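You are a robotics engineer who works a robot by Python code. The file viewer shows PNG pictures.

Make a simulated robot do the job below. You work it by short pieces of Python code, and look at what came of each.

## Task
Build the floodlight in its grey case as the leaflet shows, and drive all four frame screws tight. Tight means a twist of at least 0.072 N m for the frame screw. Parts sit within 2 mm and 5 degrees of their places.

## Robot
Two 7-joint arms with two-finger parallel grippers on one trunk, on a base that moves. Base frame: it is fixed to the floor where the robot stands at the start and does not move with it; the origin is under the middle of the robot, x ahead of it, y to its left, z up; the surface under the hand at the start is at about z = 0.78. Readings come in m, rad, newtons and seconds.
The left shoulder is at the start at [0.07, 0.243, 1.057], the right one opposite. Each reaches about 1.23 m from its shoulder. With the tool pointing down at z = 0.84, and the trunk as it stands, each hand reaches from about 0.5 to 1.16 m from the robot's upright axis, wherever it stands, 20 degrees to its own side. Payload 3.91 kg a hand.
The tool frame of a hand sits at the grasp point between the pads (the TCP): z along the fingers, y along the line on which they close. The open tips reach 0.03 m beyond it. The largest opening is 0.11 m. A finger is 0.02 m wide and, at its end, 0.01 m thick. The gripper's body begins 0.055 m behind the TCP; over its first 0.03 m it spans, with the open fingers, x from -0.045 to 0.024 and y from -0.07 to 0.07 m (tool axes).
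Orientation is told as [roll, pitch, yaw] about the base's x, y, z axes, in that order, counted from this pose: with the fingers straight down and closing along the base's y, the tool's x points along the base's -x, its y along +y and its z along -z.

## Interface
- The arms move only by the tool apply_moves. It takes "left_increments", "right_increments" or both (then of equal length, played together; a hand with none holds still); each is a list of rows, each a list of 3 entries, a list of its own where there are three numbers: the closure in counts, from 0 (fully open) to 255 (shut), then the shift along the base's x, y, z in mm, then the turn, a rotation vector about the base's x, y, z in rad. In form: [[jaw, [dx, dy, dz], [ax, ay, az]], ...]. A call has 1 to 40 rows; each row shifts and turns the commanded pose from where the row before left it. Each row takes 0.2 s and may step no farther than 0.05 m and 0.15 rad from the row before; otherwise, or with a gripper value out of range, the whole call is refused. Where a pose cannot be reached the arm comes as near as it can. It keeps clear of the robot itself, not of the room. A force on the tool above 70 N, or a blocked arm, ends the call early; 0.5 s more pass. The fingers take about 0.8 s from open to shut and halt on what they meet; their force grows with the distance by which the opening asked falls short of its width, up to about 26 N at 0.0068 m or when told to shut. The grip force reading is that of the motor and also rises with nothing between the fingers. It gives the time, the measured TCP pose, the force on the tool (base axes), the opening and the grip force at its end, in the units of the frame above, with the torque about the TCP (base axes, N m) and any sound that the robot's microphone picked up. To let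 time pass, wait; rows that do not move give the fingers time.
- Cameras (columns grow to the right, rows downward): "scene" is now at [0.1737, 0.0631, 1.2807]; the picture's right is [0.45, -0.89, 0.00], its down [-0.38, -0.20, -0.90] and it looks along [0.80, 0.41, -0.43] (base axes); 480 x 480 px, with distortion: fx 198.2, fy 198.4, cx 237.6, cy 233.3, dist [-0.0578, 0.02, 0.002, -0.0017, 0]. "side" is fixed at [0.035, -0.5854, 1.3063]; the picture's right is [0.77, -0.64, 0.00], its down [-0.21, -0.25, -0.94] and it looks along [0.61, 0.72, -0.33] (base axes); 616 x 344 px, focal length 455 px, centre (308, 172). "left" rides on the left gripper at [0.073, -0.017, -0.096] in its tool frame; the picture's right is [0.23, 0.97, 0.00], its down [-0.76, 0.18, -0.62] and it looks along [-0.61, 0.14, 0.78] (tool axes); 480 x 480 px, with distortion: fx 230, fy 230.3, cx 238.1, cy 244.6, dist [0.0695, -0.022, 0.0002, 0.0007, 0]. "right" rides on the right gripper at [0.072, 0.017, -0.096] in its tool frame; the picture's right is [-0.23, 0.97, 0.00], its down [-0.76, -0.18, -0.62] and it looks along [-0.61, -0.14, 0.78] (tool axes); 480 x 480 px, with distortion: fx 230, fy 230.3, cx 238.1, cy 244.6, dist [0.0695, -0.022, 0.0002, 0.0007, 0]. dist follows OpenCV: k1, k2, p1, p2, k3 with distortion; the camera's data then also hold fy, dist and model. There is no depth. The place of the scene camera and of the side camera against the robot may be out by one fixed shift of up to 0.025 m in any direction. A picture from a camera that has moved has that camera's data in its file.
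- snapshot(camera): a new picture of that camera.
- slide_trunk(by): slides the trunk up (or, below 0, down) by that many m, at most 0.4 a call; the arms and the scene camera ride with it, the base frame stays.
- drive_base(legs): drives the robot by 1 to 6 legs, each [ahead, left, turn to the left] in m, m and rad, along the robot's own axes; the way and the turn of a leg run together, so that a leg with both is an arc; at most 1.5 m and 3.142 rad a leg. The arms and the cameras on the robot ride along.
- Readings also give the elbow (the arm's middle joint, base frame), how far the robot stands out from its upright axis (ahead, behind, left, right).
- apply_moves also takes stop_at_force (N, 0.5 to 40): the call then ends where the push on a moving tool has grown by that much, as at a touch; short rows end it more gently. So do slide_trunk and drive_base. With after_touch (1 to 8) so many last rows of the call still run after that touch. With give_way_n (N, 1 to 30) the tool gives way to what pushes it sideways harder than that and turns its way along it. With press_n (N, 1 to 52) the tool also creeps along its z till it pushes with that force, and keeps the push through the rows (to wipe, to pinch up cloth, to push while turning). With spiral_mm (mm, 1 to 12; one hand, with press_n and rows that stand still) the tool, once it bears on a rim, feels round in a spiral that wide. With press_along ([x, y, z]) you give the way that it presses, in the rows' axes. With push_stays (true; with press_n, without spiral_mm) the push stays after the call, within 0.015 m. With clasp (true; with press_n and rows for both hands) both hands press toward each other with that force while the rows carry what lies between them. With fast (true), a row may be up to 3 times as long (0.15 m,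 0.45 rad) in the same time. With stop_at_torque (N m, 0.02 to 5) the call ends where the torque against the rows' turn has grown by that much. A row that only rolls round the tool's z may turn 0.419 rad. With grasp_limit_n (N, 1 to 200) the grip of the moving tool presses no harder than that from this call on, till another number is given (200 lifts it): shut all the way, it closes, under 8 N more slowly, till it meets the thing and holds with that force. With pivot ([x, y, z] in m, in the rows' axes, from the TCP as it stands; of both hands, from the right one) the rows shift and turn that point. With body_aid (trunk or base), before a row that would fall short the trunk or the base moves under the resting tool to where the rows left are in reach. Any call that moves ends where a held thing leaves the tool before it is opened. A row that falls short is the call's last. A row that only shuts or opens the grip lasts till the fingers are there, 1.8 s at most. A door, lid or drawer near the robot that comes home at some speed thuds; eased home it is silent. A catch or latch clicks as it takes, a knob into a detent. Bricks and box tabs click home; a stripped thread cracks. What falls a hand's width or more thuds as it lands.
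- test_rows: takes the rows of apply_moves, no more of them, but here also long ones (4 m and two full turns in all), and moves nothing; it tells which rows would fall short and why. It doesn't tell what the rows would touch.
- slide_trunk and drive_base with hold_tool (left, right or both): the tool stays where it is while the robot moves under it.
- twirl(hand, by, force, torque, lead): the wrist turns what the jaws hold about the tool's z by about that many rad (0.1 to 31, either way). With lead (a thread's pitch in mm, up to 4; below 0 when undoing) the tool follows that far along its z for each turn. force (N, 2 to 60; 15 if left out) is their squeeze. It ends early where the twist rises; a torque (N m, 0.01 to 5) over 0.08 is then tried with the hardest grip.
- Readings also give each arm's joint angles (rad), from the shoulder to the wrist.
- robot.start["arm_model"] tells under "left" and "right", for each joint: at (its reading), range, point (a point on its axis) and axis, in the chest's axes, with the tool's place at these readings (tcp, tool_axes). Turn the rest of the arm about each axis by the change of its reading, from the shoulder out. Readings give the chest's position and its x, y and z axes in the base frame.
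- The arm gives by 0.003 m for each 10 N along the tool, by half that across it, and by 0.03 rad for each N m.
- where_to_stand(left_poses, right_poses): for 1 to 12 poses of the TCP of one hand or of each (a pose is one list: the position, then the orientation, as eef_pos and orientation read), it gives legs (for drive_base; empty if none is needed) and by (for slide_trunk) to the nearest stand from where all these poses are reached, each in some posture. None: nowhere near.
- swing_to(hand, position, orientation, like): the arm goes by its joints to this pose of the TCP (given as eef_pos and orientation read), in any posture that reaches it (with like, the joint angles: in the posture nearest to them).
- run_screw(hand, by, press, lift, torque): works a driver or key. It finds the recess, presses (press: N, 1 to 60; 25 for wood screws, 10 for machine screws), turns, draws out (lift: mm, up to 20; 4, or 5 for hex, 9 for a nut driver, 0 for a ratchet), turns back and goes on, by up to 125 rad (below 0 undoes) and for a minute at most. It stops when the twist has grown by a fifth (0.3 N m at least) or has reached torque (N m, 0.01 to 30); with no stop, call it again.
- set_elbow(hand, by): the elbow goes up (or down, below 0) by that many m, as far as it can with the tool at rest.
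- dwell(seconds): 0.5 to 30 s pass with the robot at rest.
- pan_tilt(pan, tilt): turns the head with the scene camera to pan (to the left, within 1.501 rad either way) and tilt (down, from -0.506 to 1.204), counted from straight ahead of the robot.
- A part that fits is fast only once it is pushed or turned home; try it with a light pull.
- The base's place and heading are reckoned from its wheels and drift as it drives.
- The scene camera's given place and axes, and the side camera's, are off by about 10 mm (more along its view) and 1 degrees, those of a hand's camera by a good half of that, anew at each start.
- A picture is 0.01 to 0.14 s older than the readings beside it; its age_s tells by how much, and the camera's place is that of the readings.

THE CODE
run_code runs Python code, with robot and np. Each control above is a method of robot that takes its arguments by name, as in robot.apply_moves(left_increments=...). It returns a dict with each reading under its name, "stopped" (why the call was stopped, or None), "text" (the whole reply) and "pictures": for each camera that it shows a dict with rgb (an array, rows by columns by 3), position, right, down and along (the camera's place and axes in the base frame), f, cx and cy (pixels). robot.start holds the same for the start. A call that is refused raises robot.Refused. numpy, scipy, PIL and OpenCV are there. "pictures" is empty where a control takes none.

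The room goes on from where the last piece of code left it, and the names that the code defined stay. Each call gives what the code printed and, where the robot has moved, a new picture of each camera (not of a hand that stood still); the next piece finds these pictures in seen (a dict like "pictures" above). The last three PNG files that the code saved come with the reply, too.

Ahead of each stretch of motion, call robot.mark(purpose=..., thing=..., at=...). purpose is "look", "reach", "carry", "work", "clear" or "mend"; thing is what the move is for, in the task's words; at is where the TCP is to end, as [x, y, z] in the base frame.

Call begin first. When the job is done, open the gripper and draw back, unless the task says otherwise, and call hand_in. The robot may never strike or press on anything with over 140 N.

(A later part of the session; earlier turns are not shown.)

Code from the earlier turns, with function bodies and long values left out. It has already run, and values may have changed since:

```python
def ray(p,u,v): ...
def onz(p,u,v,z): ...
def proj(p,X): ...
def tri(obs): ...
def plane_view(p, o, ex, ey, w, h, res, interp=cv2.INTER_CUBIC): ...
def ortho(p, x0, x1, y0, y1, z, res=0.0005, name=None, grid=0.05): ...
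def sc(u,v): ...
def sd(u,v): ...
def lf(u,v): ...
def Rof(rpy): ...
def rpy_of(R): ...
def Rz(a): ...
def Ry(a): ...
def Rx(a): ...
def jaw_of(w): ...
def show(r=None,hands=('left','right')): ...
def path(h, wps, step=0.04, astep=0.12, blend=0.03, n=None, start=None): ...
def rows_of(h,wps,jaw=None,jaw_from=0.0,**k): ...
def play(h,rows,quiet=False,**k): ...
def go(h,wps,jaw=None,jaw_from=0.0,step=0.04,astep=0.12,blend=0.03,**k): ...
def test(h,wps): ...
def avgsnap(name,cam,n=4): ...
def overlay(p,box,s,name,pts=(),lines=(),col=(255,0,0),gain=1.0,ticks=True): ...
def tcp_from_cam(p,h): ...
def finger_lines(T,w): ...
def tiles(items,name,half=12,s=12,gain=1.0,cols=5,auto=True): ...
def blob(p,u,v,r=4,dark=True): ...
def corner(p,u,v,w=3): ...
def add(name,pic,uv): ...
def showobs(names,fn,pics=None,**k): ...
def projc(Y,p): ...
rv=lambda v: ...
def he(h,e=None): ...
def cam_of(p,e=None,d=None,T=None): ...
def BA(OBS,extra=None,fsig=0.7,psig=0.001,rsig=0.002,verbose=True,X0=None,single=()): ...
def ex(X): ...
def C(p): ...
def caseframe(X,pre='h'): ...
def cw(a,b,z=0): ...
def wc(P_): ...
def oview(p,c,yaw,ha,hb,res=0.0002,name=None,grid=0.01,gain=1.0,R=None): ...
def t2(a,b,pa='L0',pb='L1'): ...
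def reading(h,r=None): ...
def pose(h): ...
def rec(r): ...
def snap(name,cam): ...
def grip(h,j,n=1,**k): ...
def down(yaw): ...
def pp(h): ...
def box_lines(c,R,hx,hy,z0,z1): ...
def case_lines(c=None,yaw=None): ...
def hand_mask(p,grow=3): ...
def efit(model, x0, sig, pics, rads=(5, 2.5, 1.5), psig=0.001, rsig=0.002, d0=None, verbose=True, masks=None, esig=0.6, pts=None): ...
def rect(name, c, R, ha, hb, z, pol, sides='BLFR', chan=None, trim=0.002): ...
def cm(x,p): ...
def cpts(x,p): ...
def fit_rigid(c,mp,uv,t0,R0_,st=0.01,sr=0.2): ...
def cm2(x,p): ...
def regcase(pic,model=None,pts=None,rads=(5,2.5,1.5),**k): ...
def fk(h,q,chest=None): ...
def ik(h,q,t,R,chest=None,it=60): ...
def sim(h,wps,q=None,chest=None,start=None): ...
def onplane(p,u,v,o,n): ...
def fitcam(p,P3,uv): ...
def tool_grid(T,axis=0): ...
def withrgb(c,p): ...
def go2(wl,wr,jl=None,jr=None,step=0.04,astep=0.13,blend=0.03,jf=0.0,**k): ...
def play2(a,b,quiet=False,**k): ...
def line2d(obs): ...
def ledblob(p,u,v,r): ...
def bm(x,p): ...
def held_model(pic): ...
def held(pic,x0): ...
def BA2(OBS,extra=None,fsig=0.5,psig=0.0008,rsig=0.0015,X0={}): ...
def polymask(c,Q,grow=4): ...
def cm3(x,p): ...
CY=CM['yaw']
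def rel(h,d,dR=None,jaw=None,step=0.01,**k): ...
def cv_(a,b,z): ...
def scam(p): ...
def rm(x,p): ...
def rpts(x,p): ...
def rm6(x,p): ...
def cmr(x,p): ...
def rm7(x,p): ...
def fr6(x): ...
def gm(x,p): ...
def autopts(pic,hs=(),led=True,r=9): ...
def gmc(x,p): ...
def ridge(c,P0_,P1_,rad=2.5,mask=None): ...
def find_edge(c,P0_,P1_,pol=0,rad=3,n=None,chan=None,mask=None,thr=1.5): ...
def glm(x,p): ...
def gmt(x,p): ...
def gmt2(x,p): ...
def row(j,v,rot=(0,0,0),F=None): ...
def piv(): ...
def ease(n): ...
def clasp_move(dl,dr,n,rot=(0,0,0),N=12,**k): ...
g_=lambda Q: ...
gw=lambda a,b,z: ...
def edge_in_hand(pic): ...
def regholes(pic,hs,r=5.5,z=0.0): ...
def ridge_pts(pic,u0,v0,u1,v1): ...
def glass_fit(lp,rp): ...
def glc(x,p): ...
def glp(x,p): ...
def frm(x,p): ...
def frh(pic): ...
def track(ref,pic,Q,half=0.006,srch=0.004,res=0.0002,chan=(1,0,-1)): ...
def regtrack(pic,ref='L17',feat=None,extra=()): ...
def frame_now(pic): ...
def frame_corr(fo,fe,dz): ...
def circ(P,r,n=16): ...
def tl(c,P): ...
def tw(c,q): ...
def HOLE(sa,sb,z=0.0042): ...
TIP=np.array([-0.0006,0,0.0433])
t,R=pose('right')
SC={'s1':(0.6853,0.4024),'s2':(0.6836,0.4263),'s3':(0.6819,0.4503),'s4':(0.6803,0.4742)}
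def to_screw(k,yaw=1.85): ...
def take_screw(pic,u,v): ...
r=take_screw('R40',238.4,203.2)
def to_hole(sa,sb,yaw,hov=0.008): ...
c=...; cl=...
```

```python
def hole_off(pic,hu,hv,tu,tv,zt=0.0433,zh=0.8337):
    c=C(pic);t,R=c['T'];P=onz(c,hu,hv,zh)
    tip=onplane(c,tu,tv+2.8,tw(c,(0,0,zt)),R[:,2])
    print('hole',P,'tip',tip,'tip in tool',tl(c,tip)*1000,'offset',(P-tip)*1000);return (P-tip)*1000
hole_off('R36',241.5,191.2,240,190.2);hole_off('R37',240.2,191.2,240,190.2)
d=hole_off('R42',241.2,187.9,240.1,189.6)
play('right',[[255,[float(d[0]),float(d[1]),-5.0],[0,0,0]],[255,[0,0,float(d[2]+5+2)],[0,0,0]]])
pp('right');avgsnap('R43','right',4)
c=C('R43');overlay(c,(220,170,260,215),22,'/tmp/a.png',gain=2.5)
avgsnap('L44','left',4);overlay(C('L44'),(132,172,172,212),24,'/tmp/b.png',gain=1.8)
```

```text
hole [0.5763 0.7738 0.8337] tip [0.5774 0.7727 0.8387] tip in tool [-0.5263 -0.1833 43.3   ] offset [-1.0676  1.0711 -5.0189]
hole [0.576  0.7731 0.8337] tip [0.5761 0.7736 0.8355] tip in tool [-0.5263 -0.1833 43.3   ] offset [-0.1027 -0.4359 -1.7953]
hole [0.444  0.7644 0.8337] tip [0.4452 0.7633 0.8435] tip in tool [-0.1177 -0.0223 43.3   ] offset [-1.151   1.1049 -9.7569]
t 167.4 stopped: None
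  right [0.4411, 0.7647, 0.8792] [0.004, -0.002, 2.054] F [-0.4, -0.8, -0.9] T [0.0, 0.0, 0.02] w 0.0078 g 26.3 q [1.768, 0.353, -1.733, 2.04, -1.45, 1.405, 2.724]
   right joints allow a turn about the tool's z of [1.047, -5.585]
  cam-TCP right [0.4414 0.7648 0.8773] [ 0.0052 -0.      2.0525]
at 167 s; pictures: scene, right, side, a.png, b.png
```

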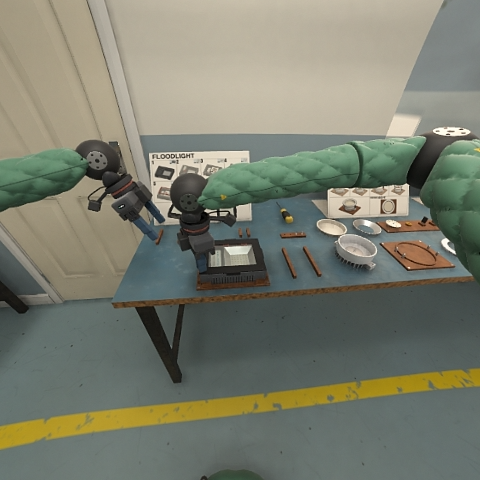

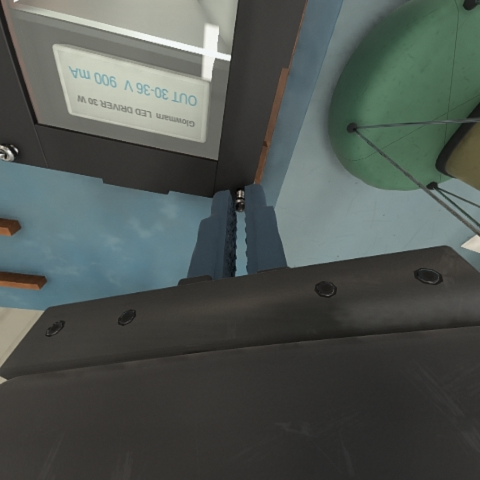

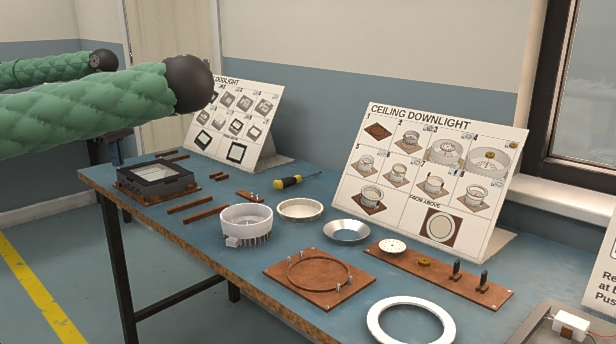

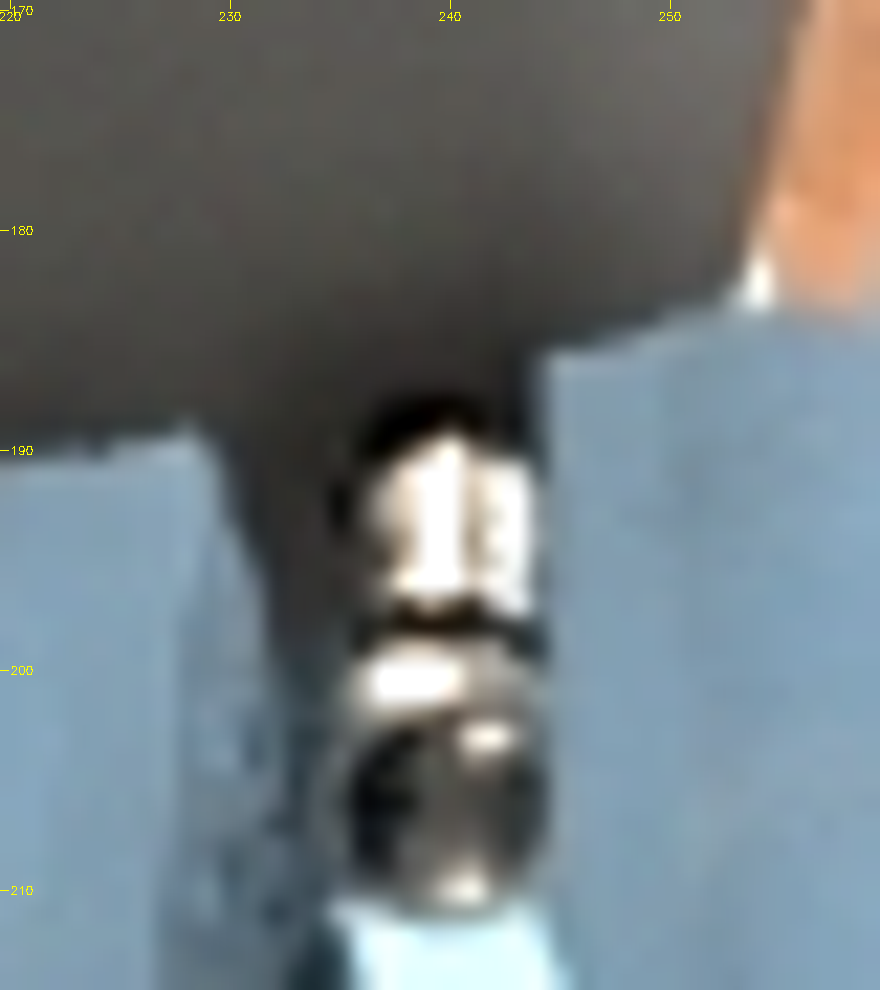

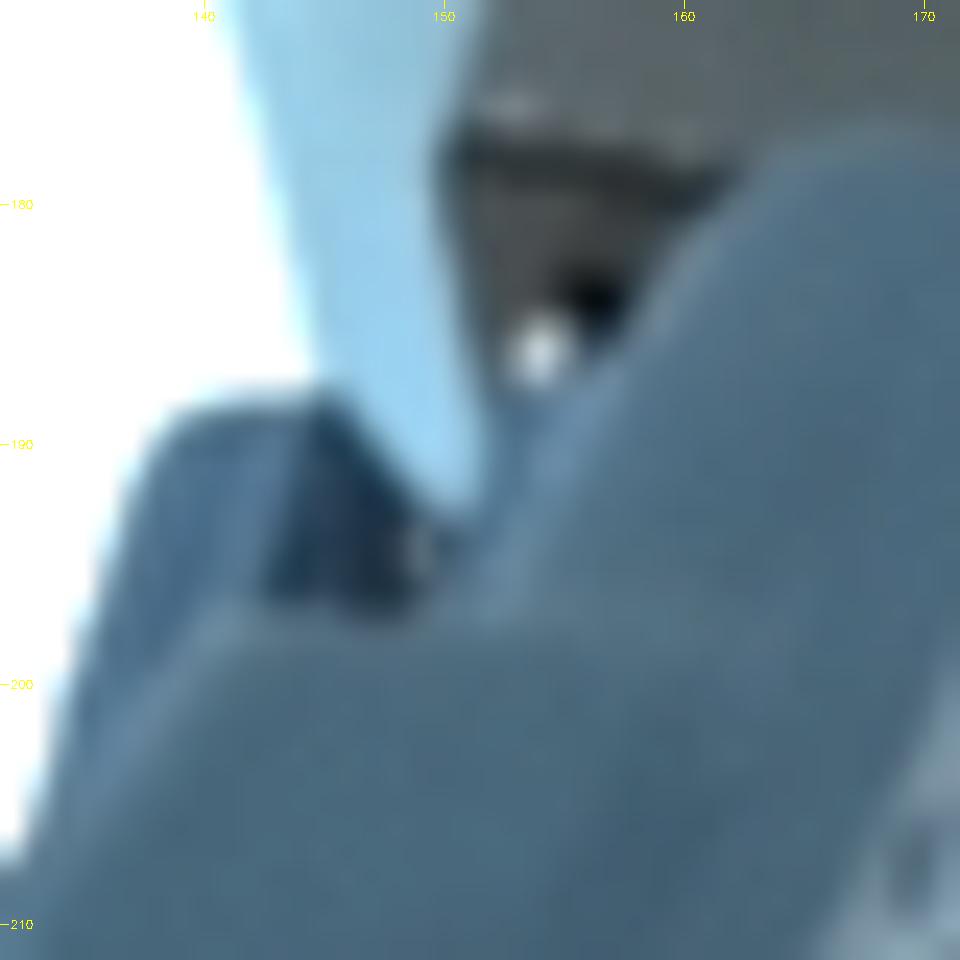

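```python
d=hole_off('R43',238.8,191.2,240.1,189.6,zh=0.8325)
r=play('right',[[255,[1.0,0.1,0],[0,0,0]]]+[[255,[0.05,0,-1.5],[0,0,0]]]*8,stop_at_force=3)
pp('right');avgsnap('R44','right',4)
c=C('R44');overlay(c,(220,170,260,215),22,'/tmp/a.png',gain=2.5)
avgsnap('L45','left',4);overlay(C('L45'),(132,172,172,212),24,'/tmp/b.png',gain=1.8)
```

```text
hole [0.4421 0.7649 0.8325] tip [0.4412 0.7648 0.834 ] tip in tool [-0.1177 -0.0223 43.3   ] offset [ 0.8747  0.0904 -1.5166]
t 169.5 stopped: stopped in row 8 (right hand): the force on the tool changed by as much as was asked; the commanded pose now lies on the row's line, as far along as the tool got
  right [0.444, 0.7638, 0.8718] [0.004, -0.002, 2.054] F [-0.6, 0.7, 1.5] T [0.02, 0.03, 0.02] w 0.0078 g 26.0 q [1.759, 0.353, -1.738, 2.035, -1.461, 1.4, 2.721]
   right joints allow a turn about the tool's z of [1.047, -5.585]
   stopped in row 8 (right hand) the force on the tool changed by as much as was asked; the commanded pose now lies on the row's line, as far along as the tool got
  cam-TCP right [0.4427 0.7639 0.8712] [ 0.0065 -0.0014  2.0531]
at 169 s; pictures: scene, right, side, a.png, b.png
```

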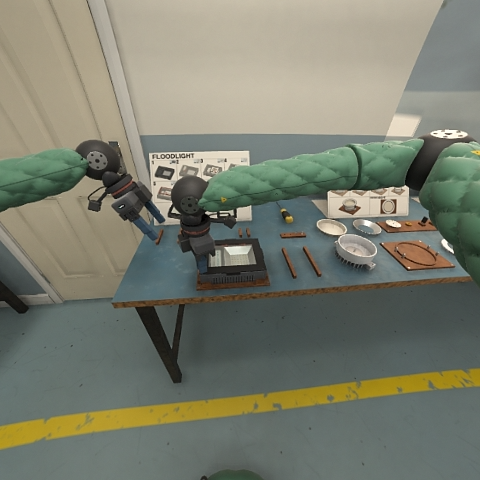

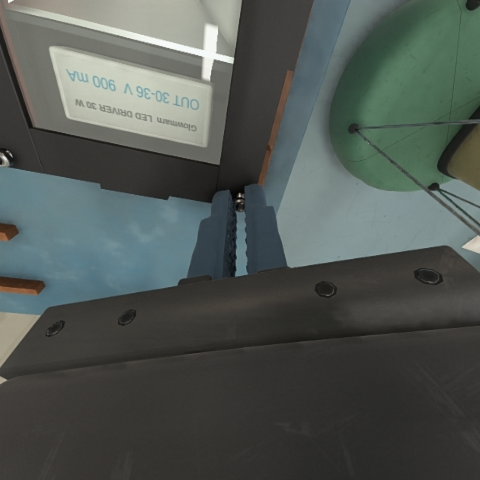

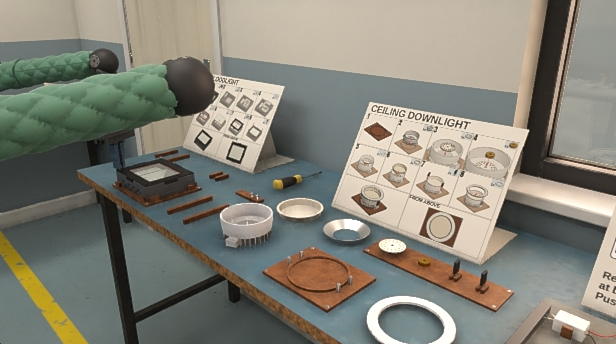

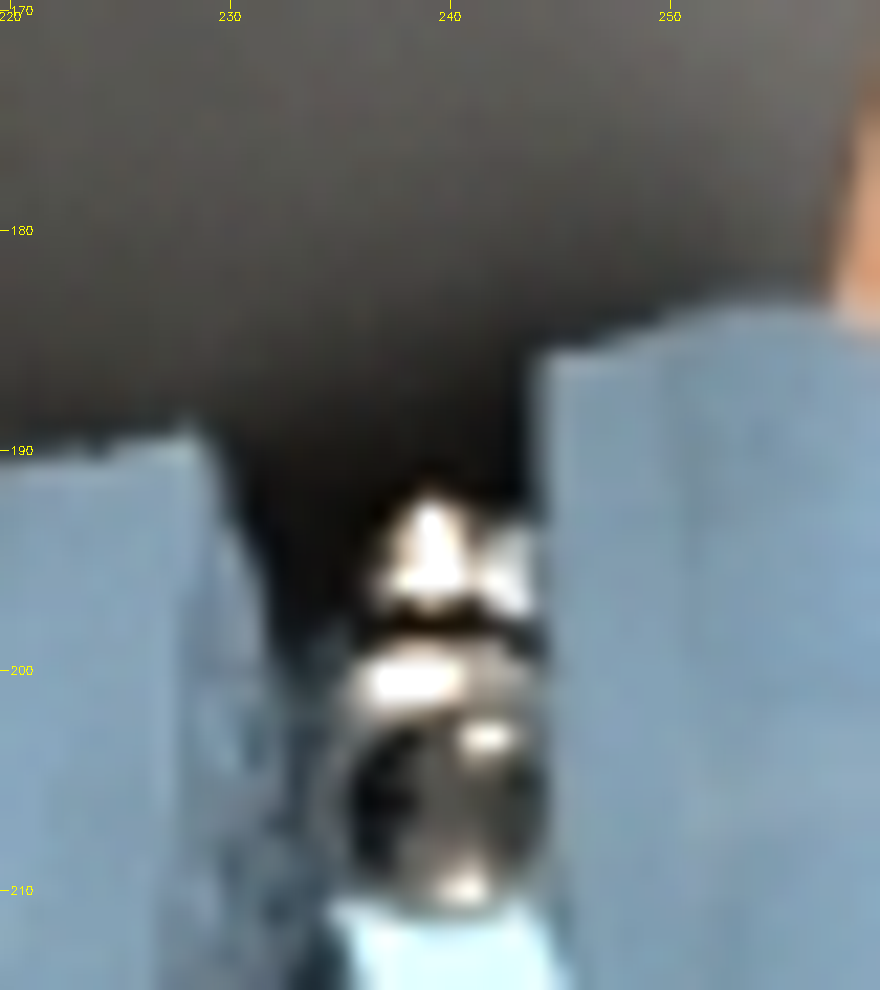

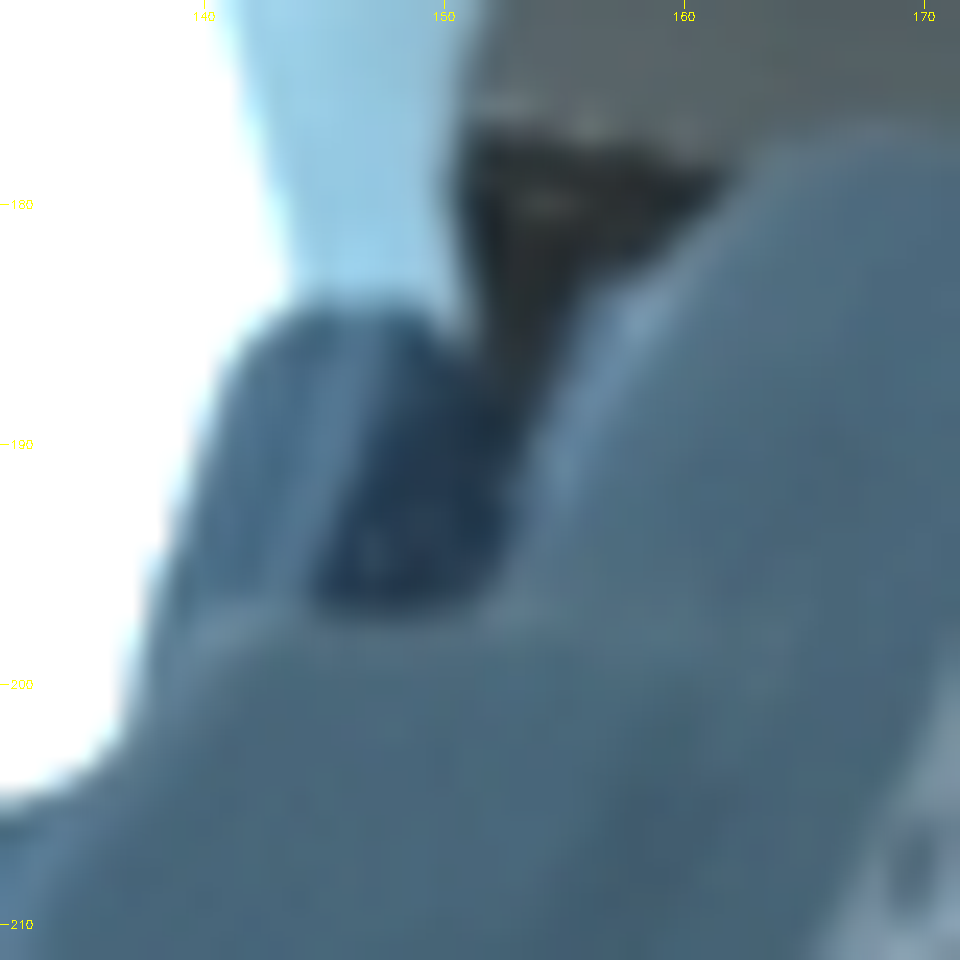

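```python
for n in ['R36','R44']:
    oview(C(n),cw(0,0.05,0.0042),CY,0.085,0.055,res=0.00016,name=f'/tmp/{n}.png',gain=1.5)
```

```text
at 169 s; pictures: R36.png, R44.png
```

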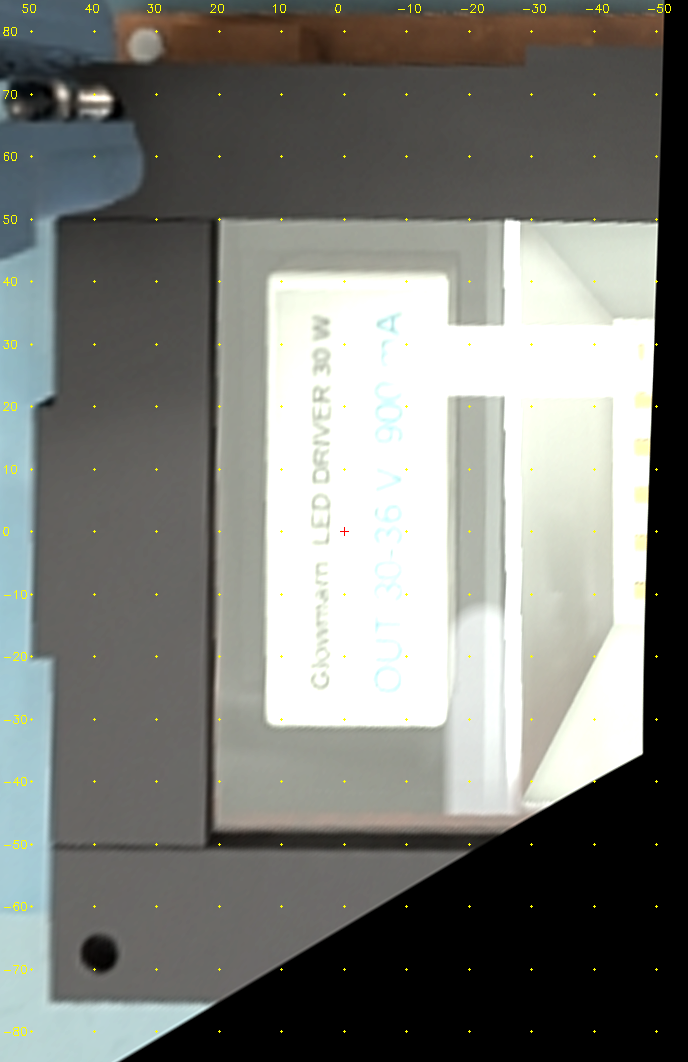

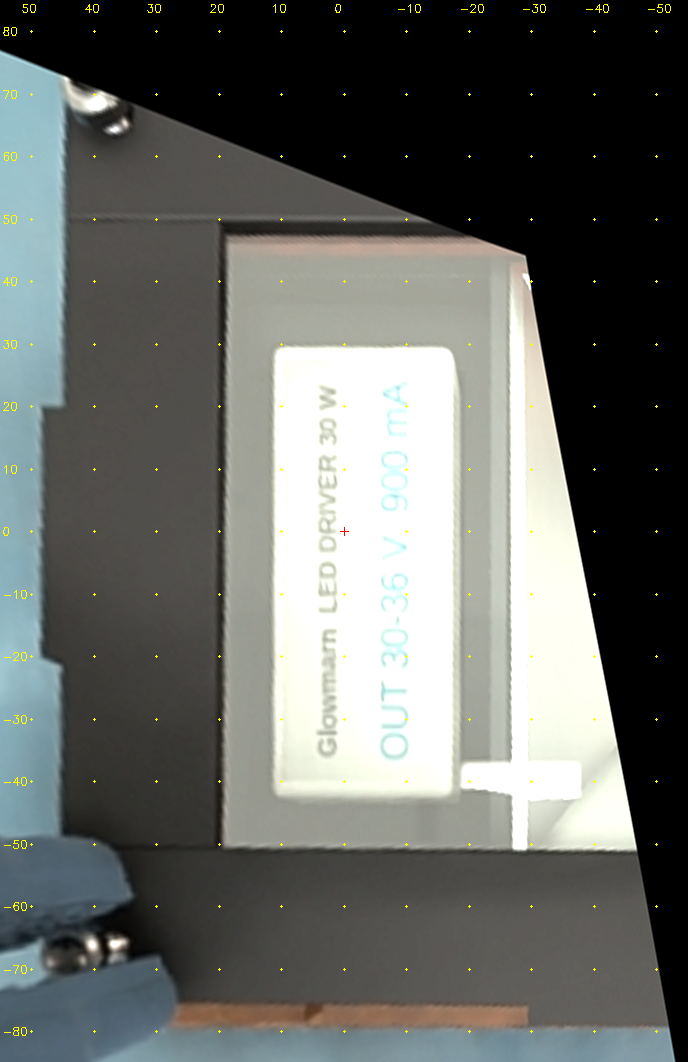

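```python
FZ=0.0042
def fmodel(x,p):
    cp=wc(C(p)['position']);o=[]
    def seg(n,a0,b0,a1,b1,pol): o.append((n,cw(a0/1e3,b0/1e3,FZ),cw(a1/1e3,b1/1e3,FZ),pol,None))
    def wallpx(dist): return dist/ (cp[2]-FZ)*0.004/0.00065   # apparent wall width in px
    # outer, ccw
    for n,s,vis in (('oB',[(75,-90,75,-34),(75,34,75,90)],cp[0]-0.075),('oL',[(70,95,24,95),(-24,95,-70,95)],cp[1]-0.095),('oF',[(-75,90,-75,34),(-75,-34,-75,-90)],-cp[0]-0.075),('oR',[(-70,-95,-24,-95),(24,-95,70,-95)],-cp[1]-0.095)):
        for i,q in enumerate(s):
            if vis<0: seg(n+str(i),*q,-1)
            elif wallpx(vis)>2: seg(n+str(i),*q,1)
    for n,q,vis in (('iB',(50,-66,50,66),0.05-cp[0]),('iL',(46,70,-46,70),0.07-cp[1]),('iF',(-50,66,-50,-66),0.05+cp[0]),('iR',(-46,-70,46,-70),0.07+cp[1])):
        if vis<0: seg(n,*q,1)
        elif wallpx(vis)>3: seg(n,*q,-1)
    return o
def regframe(pic,holes=(),tip=None):
    c=C(pic);o=[]
    for sa,sb in holes:
        Q=cw(sa*0.067,sb*0.087,FZ);uv=proj(c,Q)[0];rr=230*0.0026/np.linalg.norm(Q-c['position'])*1.6+2
        uv=blob(pic,*uv,rr+2);o.append(('h%d%d'%(sa,sb),Q,blob(pic,*uv,rr)))
    regcase(pic,fmodel,pts=lambda x,p:o,rads=(4,2,1.5))
    if tip is not None: print('   tip in case',(wc(tw(C(pic),tip))*1000).round(2))
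for n in ['R36','R37','R38','R39']: regframe(n,[(-1,1)],np.array([-0.53,-0.18,43.3])/1e3)
for n in ['R42','R43','R44']: regframe(n,[],np.array([-0.12,0,43.3])/1e3)
```

```text
R36 [-0.  -1.1 -0.8  1.4  0.1  4.5] oB1:5 0.39~0.19 | oL0:6 -0.25~0.05 | oL1:15 -0.00~0.14 | oF0:6 -0.44~0.06 | iB:20 0.01~0.19 | iF:11 0.24~0.08 | h-11 [ 0.1 -0.1]

TCP in case [68.14 84.97 51.66] [-0.0055  0.001   1.8477] yaw-CY 1.7775
   tip in case [68.44 85.53  8.36]
R37 [ 0.1 -0.6 -0.   1.1 -0.3  3.9] oB1:4 0.20~0.22 | oL0:6 -0.25~0.06 | oL1:15 -0.00~0.17 | oF0:5 -0.50~0.06 | iB:20 0.01~0.15 | iF:10 0.25~0.06 | h-11 [ 0.1 -0.2]

TCP in case [67.02 86.39 49.24] [-0.0066  0.0005  1.8488] yaw-CY 1.7786
   tip in case [67.37 86.98  5.95]
R38 [ 0.2  0.5 -0.2  0.9 -0.5  2.7] oB1:3 0.63~0.50 | oL0:6 -0.38~0.11 | oL1:15 -0.00~0.14 | iB:19 0.01~0.16 | iF:6 0.25~0.06 | h-11 [0.2 0. ]

TCP in case [66.37 86.84 37.16] [-0.0074  0.0013  1.8486] yaw-CY 1.7784
   tip in case [66.76 87.41 -6.14]
R39 [-0.8  0.3  0.5  0.7 -0.6  3.9] oB1:7 0.24~0.44 | oL0:6 -0.49~0.17 | oL1:15 0.13~0.11 | iB:19 -0.13~0.19 | iF:6 0.13~0.07 | h-11 [ 0.1 -0. ]

TCP in case [66.53 86.93 36.59] [-0.0044  0.0015  1.8573] yaw-CY 1.7871
   tip in case [66.79 87.46 -6.7 ]
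R42 [-1.4 -0.5 -0.9 -0.1  0.1  2.3] oB1:4 -0.00~0.00 | oL0:15 -0.00~0.10 | oL1:7 0.12~0.10 | oF0:13 -0.12~0.10 | iB:14 -0.00~0.07 | iF:20 0.06~0.12

TCP in case [-65.24  85.86  56.31] [ 0.004  -0.0017  2.0558] yaw-CY 1.9856
   tip in case [-65.47  85.96  13.01]
R43 [ 0.2 -0.7 -0.1 -0.  -0.5  2.8] oL0:15 -0.13~0.09 | oL1:8 0.16~0.09 | oF0:13 -0.12~0.16 | iB:10 0.00~0.04 | iF:19 0.00~0.17

TCP in case [-67.48  87.5   47.73] [0.0048 0.0002 2.0552] yaw-CY 1.9850
   tip in case [-67.71  87.51   4.43]
R44 [ 0.6 -0.  -0.5  0.  -0.5  3.2] oL0:15 -0.01~0.09 | oL1:7 0.25~0.09 | oF0:12 -0.06~0.15 | iB:8 -0.00~0.05 | iF:19 0.00~0.20

TCP in case [-65.84  87.21  41.13] [ 0.006  -0.0012  2.0563] yaw-CY 1.9861
   tip in case [-66.15  87.26  -2.16]
at 169 s; pictures: none, as the robot has not moved
```

```python
r=play('right',[[255,[-0.5,0,0],[0,0,0]]]+[[255,[0,0,-1.4],[0,0,0]]]*3,stop_at_force=3)
avgsnap('R45','right',4);regframe('R45',[],np.array([-0.12,0,43.3])/1e3)
c=C('R45');overlay(c,(220,170,260,215),22,'/tmp/a.png',gain=2.5)
```

```text
t 170.7 stopped: stopped in row 3 (right hand): the force on the tool changed by as much as was asked; the commanded pose now lies on the row's line, as far along as the tool got
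  right [0.4436, 0.7639, 0.8715] [0.004, -0.003, 2.054] F [-1.4, 2.1, -0.6] T [0.06, 0.01, -0.03] w 0.0078 g 25.7 q [1.758, 0.354, -1.738, 2.037, -1.461, 1.4, 2.721]
   right joints allow a turn about the tool's z of [1.047, -5.585]
   stopped in row 3 (right hand) the force on the tool changed by as much as was asked; the commanded pose now lies on the row's line, as far along as the tool got
R45 [-0.8  0.5  0.3  0.  -0.1  1.9] oL0:15 -0.01~0.11 | oL1:8 0.05~0.12 | oF0:12 -0.07~0.12 | iB:7 0.00~0.04 | iF:19 -0.00~0.15

TCP in case [-66.32  87.28  40.36] [ 0.0054 -0.0021  2.0546] yaw-CY 1.9843
   tip in case [-66.62  87.38  -2.94]
at 171 s; pictures: scene, side, a.png
```

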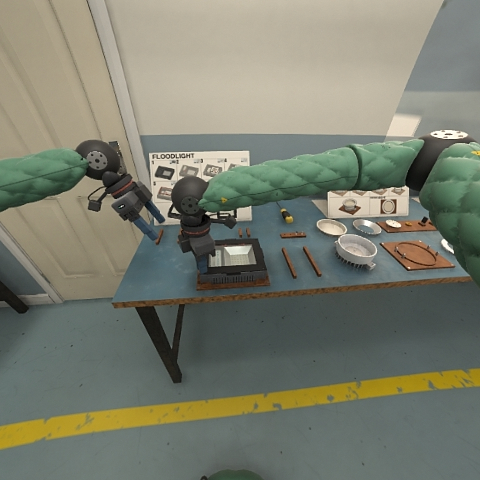

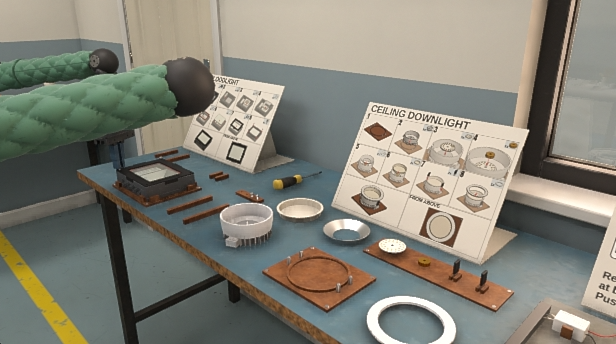

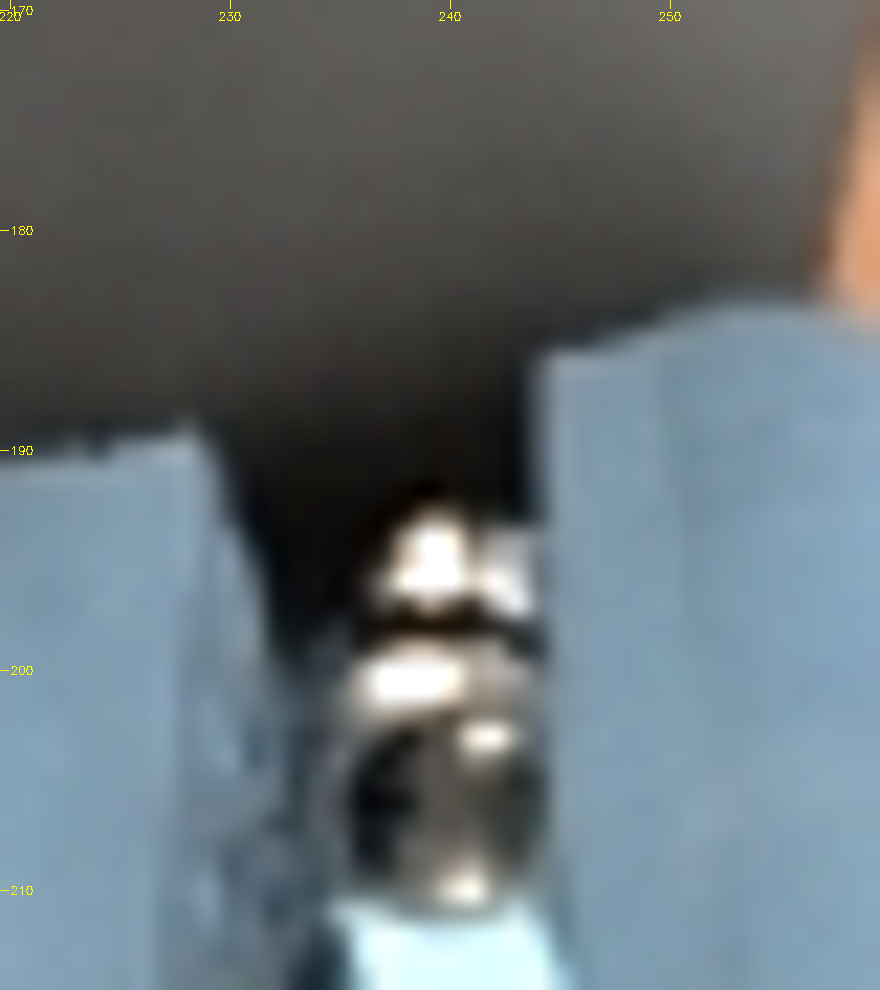

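```python
t,R=pose('right')
robot.mark(purpose='clear',thing='frame screw',at=(t+[0,0,0.03]).tolist())
grip('right',209)
avgsnap('R46','right',4);regframe('R46')
c=C('R46');overlay(c,(220,180,260,220),22,'/tmp/a.png',gain=2.5,lines=[circ(cw(-0.067,0.087,0.0102),0.004)])
c=C('R39');overlay(c,(220,180,260,220),22,'/tmp/b.png',gain=2.5,lines=[circ(cw(0.067,0.087,0.0102),0.004)])
c=C('R42');overlay(c,(0,130,45,175),22,'/tmp/c.png',gain=1.5,lines=[circ(cw(0.067,0.087,0.0102),0.004),circ(cw(0.067,0.087,FZ),0.0026)])
```

```text
t 171.2 stopped: None
  right [0.4418, 0.7635, 0.872] [-0.001, 0.002, 2.052] F [0.5, 0.0, 0.2] T [-0.03, 0.02, -0.02] w 0.02 g 0.1 q [1.761, 0.354, -1.74, 2.04, -1.468, 1.4, 2.726]
   left_mean force [-0.04, 0.39, 0.07]
   right_mean force [-0.02, 1.03, -0.34]
   right joints allow a turn about the tool's z of [1.047, -5.585]
R46 [-1.6 -0.3 -0.4 -0.  -0.   2.1] oL0:15 -0.02~0.08 | oL1:7 -0.01~0.15 | oF0:12 -0.01~0.13 | iB:8 0.01~0.04 | iF:19 -0.01~0.18

TCP in case [-66.47  86.98  40.96] [-0.002   0.0019  2.054 ] yaw-CY 1.9837
at 171 s; pictures: scene, right, side, a.png, b.png, c.png
```

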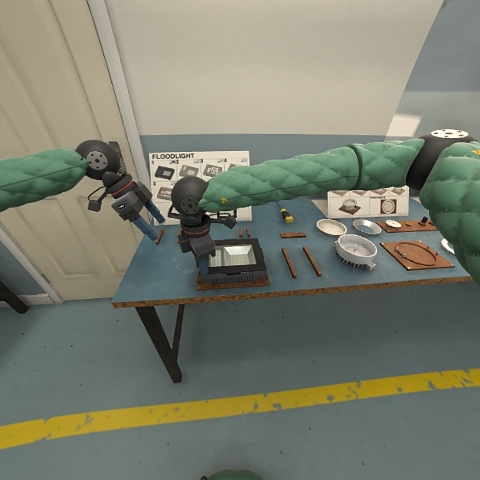

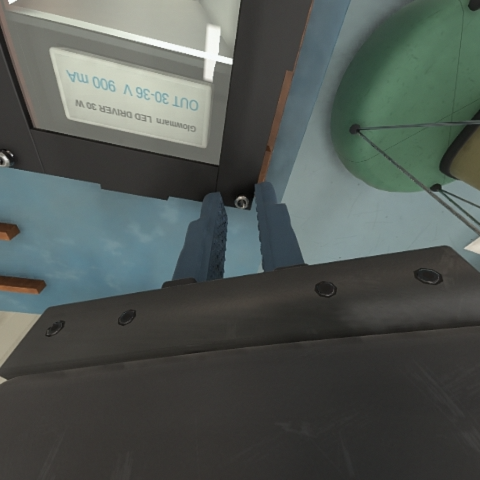

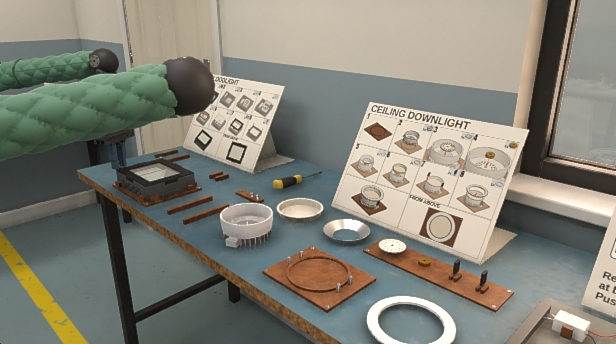

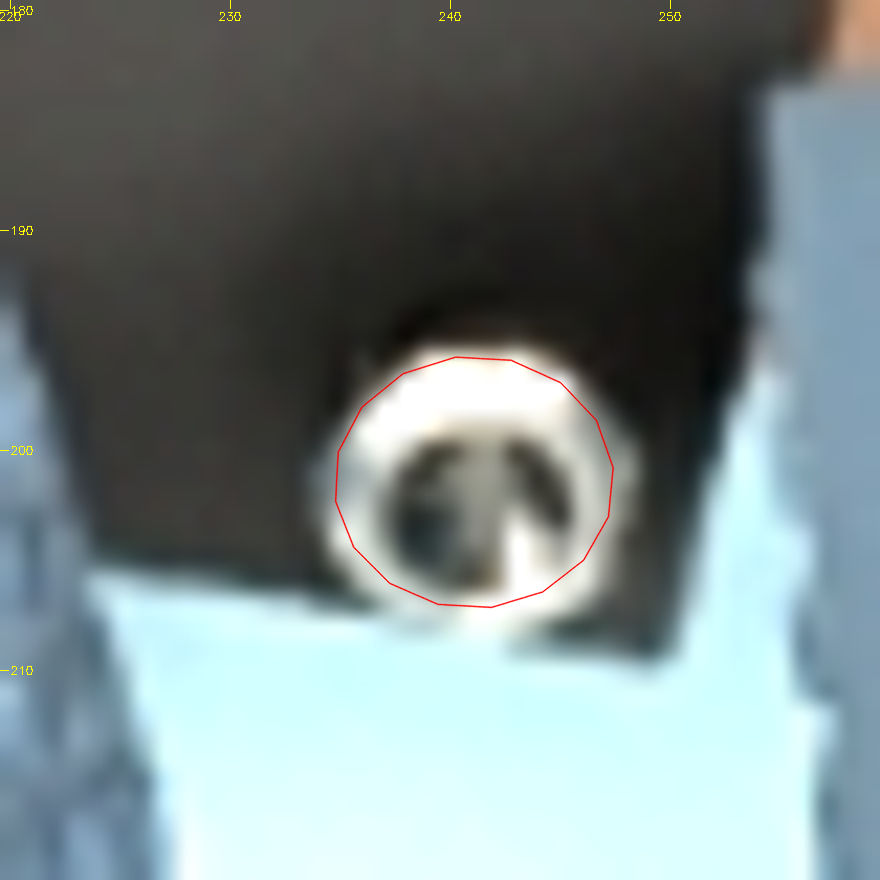

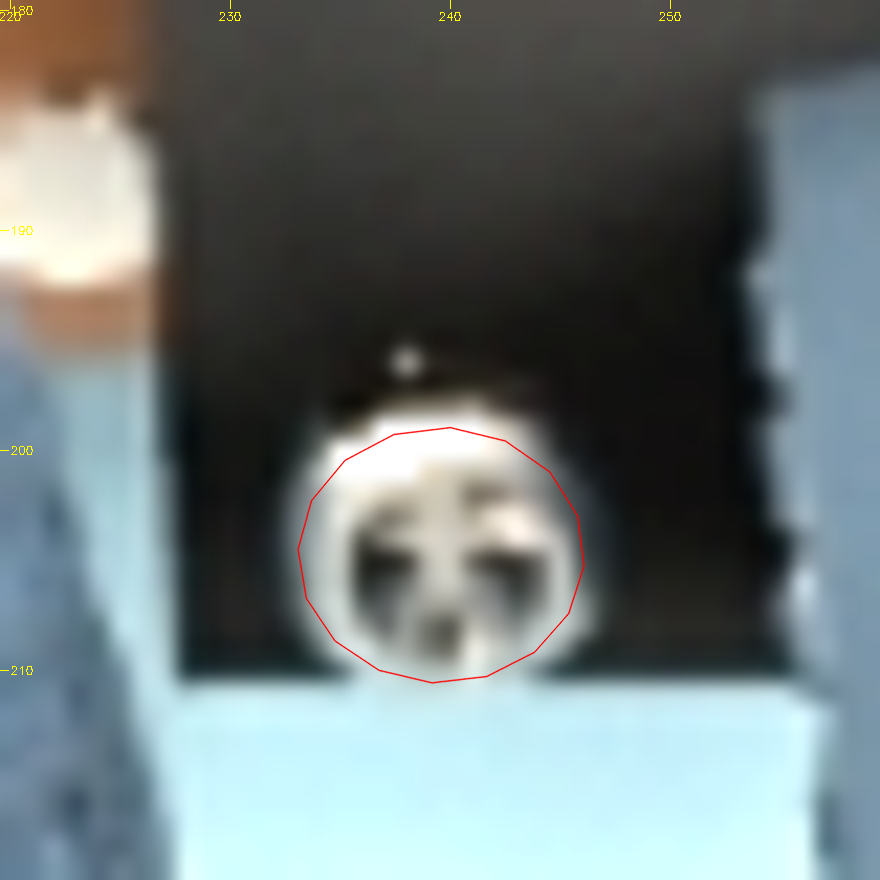

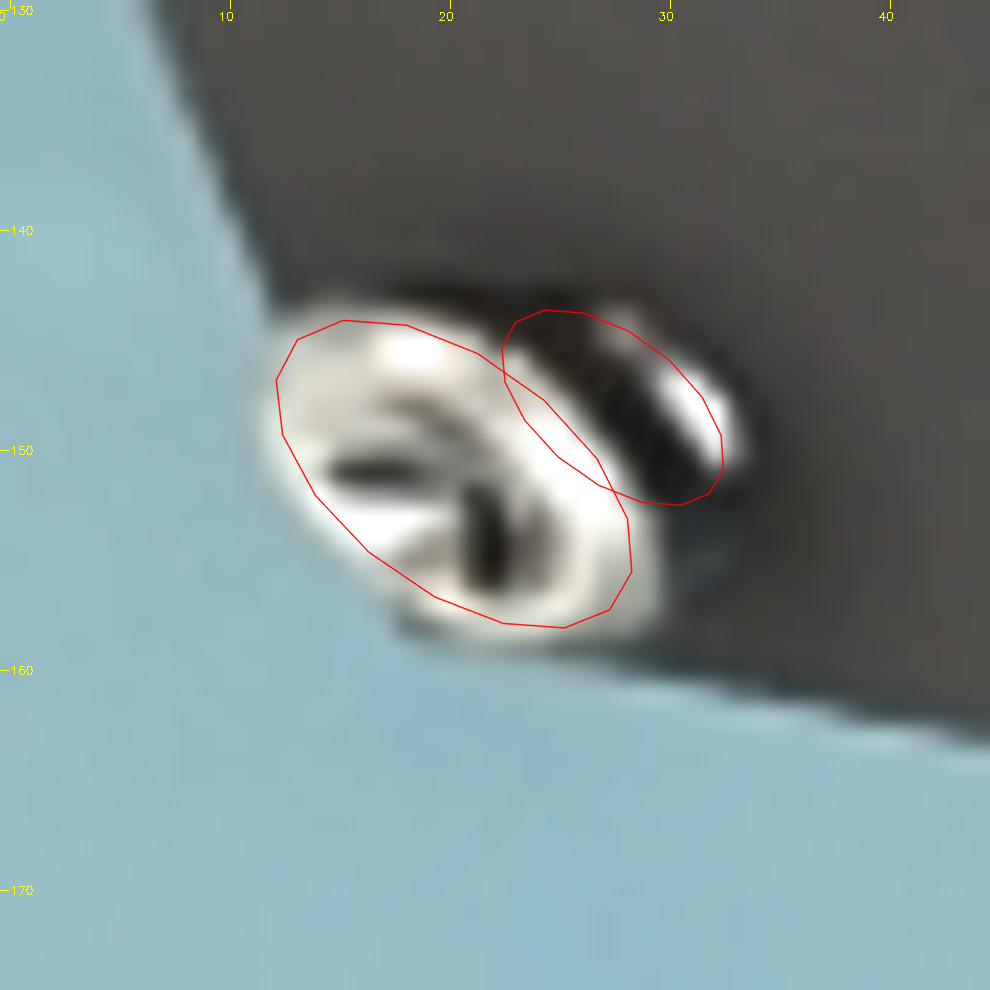

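```python
to_screw('s2',2.0)
pp('right');avgsnap('R47','right',4)
c=C('R47')
overlay(c,(205,160,275,230),14,'/tmp/a.png',gain=1.4,lines=[[tw(c,(0.004*np.cos(a),0.004*np.sin(a),0.026)) for a in np.linspace(0,6.283,17)]])
```

```text
t 174.9 stopped: None
  right [0.6822, 0.4243, 0.8248] [0.0, 0.0, 1.996] F [0.4, 0.8, 0.3] T [0.04, -0.04, 0.0] w 0.02 g 0.0 q [1.691, 0.763, -1.803, 1.667, -1.503, 1.41, 2.007]
   right joints allow a turn about the tool's z of [1.047, -4.887]
  cam-TCP right [0.6832 0.4261 0.8238] [0.0015 0.0014 1.9962]
at 175 s; pictures: scene, right, side, a.png
```

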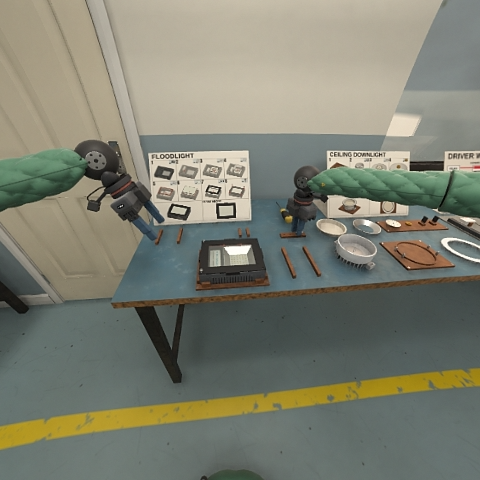

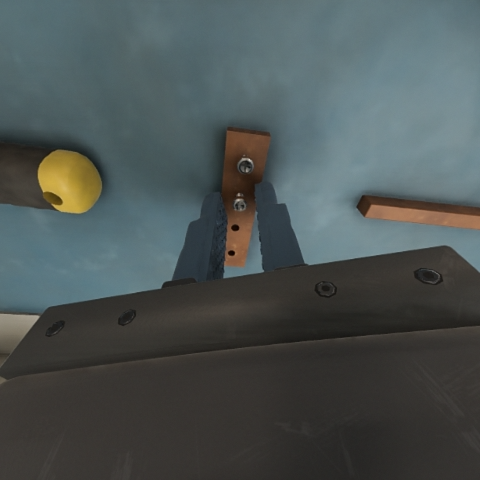

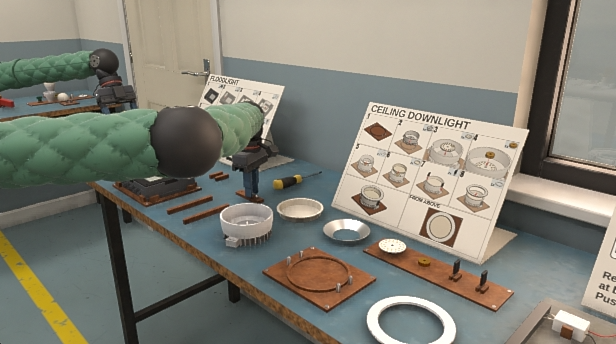

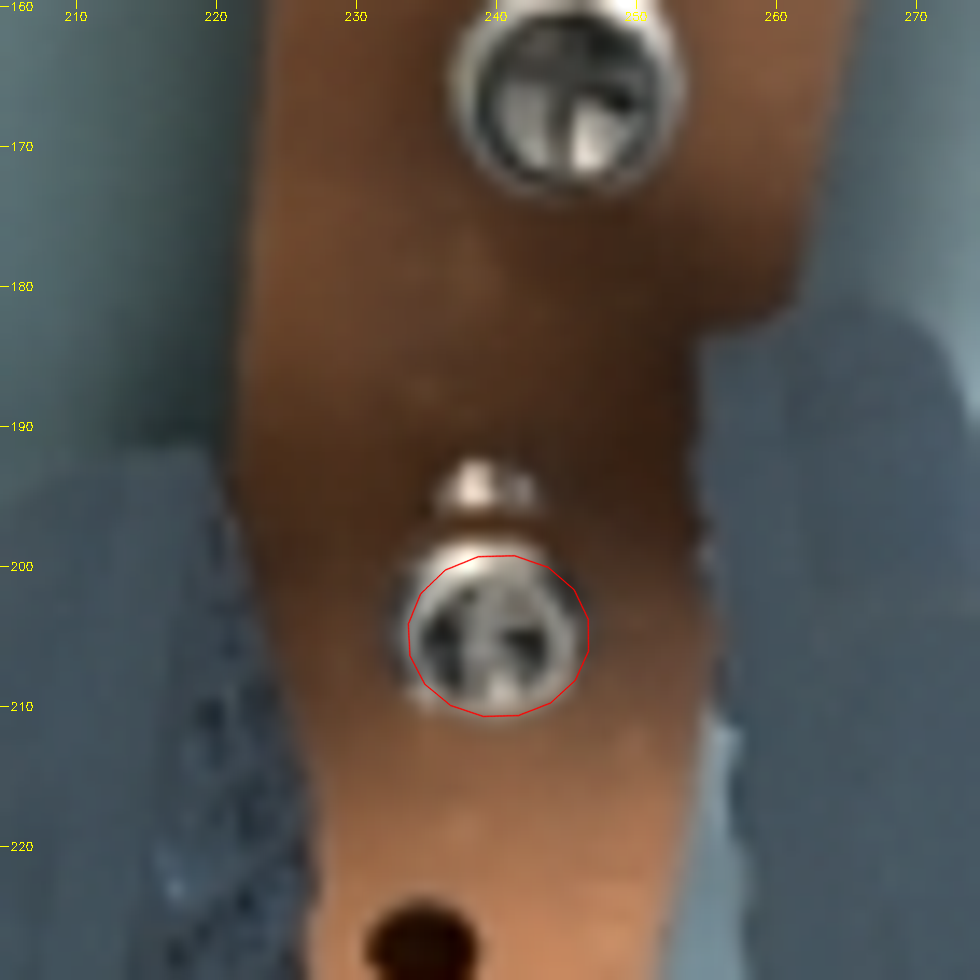

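```python
r=grip('right',255)
def HOLE(sa,sb,z=FZ): return cw(sa*0.067,sb*0.087,z)
if 0.006<r['right_width']<0.0095:
    TIP=np.array([-0.0002,0,0.044])
    to_hole(-1,-1,2.0,hov=0.007)
    pp('right');avgsnap('R48','right',4);avgsnap('L46','left',4)
    regframe('R48',[],TIP)
    H=HOLE(-1,-1)
    c=C('R48');overlay(c,(215,165,265,215),20,'/tmp/a.png',gain=2.2,lines=[circ(H,0.0026)])
```

```text
t 175.7 stopped: None
  right [0.6821, 0.4241, 0.8246] [0.002, 0.0, 1.996] F [0.2, 0.0, 0.8] T [0.0, 0.0, 0.03] w 0.008 g 25.5 q [1.691, 0.763, -1.803, 1.667, -1.503, 1.412, 2.007]
   left_mean force [0.14, -0.11, 0.26]
   right_mean force [-0.03, 0.17, 0.12]
   right joints allow a turn about the tool's z of [1.047, -4.887]
t 178.8 stopped: None
  right [0.4534, 0.5888, 0.8846] [-0.002, -0.003, 2.004] F [0.5, 0.0, -0.8] T [-0.01, 0.03, 0.01] w 0.008 g 25.5 q [1.785, 0.698, -1.759, 2.182, -1.471, 1.431, 2.571]
   right joints allow a turn about the tool's z of [0.349, -5.411]
  cam-TCP right [0.4543 0.5901 0.8845] [-0.0032 -0.0017  2.0044]
R48 [-0.7 -1.   0.5 -0.4 -0.1  1.6] oB0:18 -0.00~0.06 | oB1:3 0.13~0.06 | oR0:14 -0.06~0.14 | oR1:15 0.00~0.10 | iB:31 -0.00~0.09 | iR:30 0.00~0.14

TCP in case [-67.85 -87.96  55.45] [-0.0031 -0.0012  2.0061] yaw-CY 1.9359
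   tip in case [-67.82 -87.67  11.45]
at 179 s; pictures: scene, right, side, a.png
```

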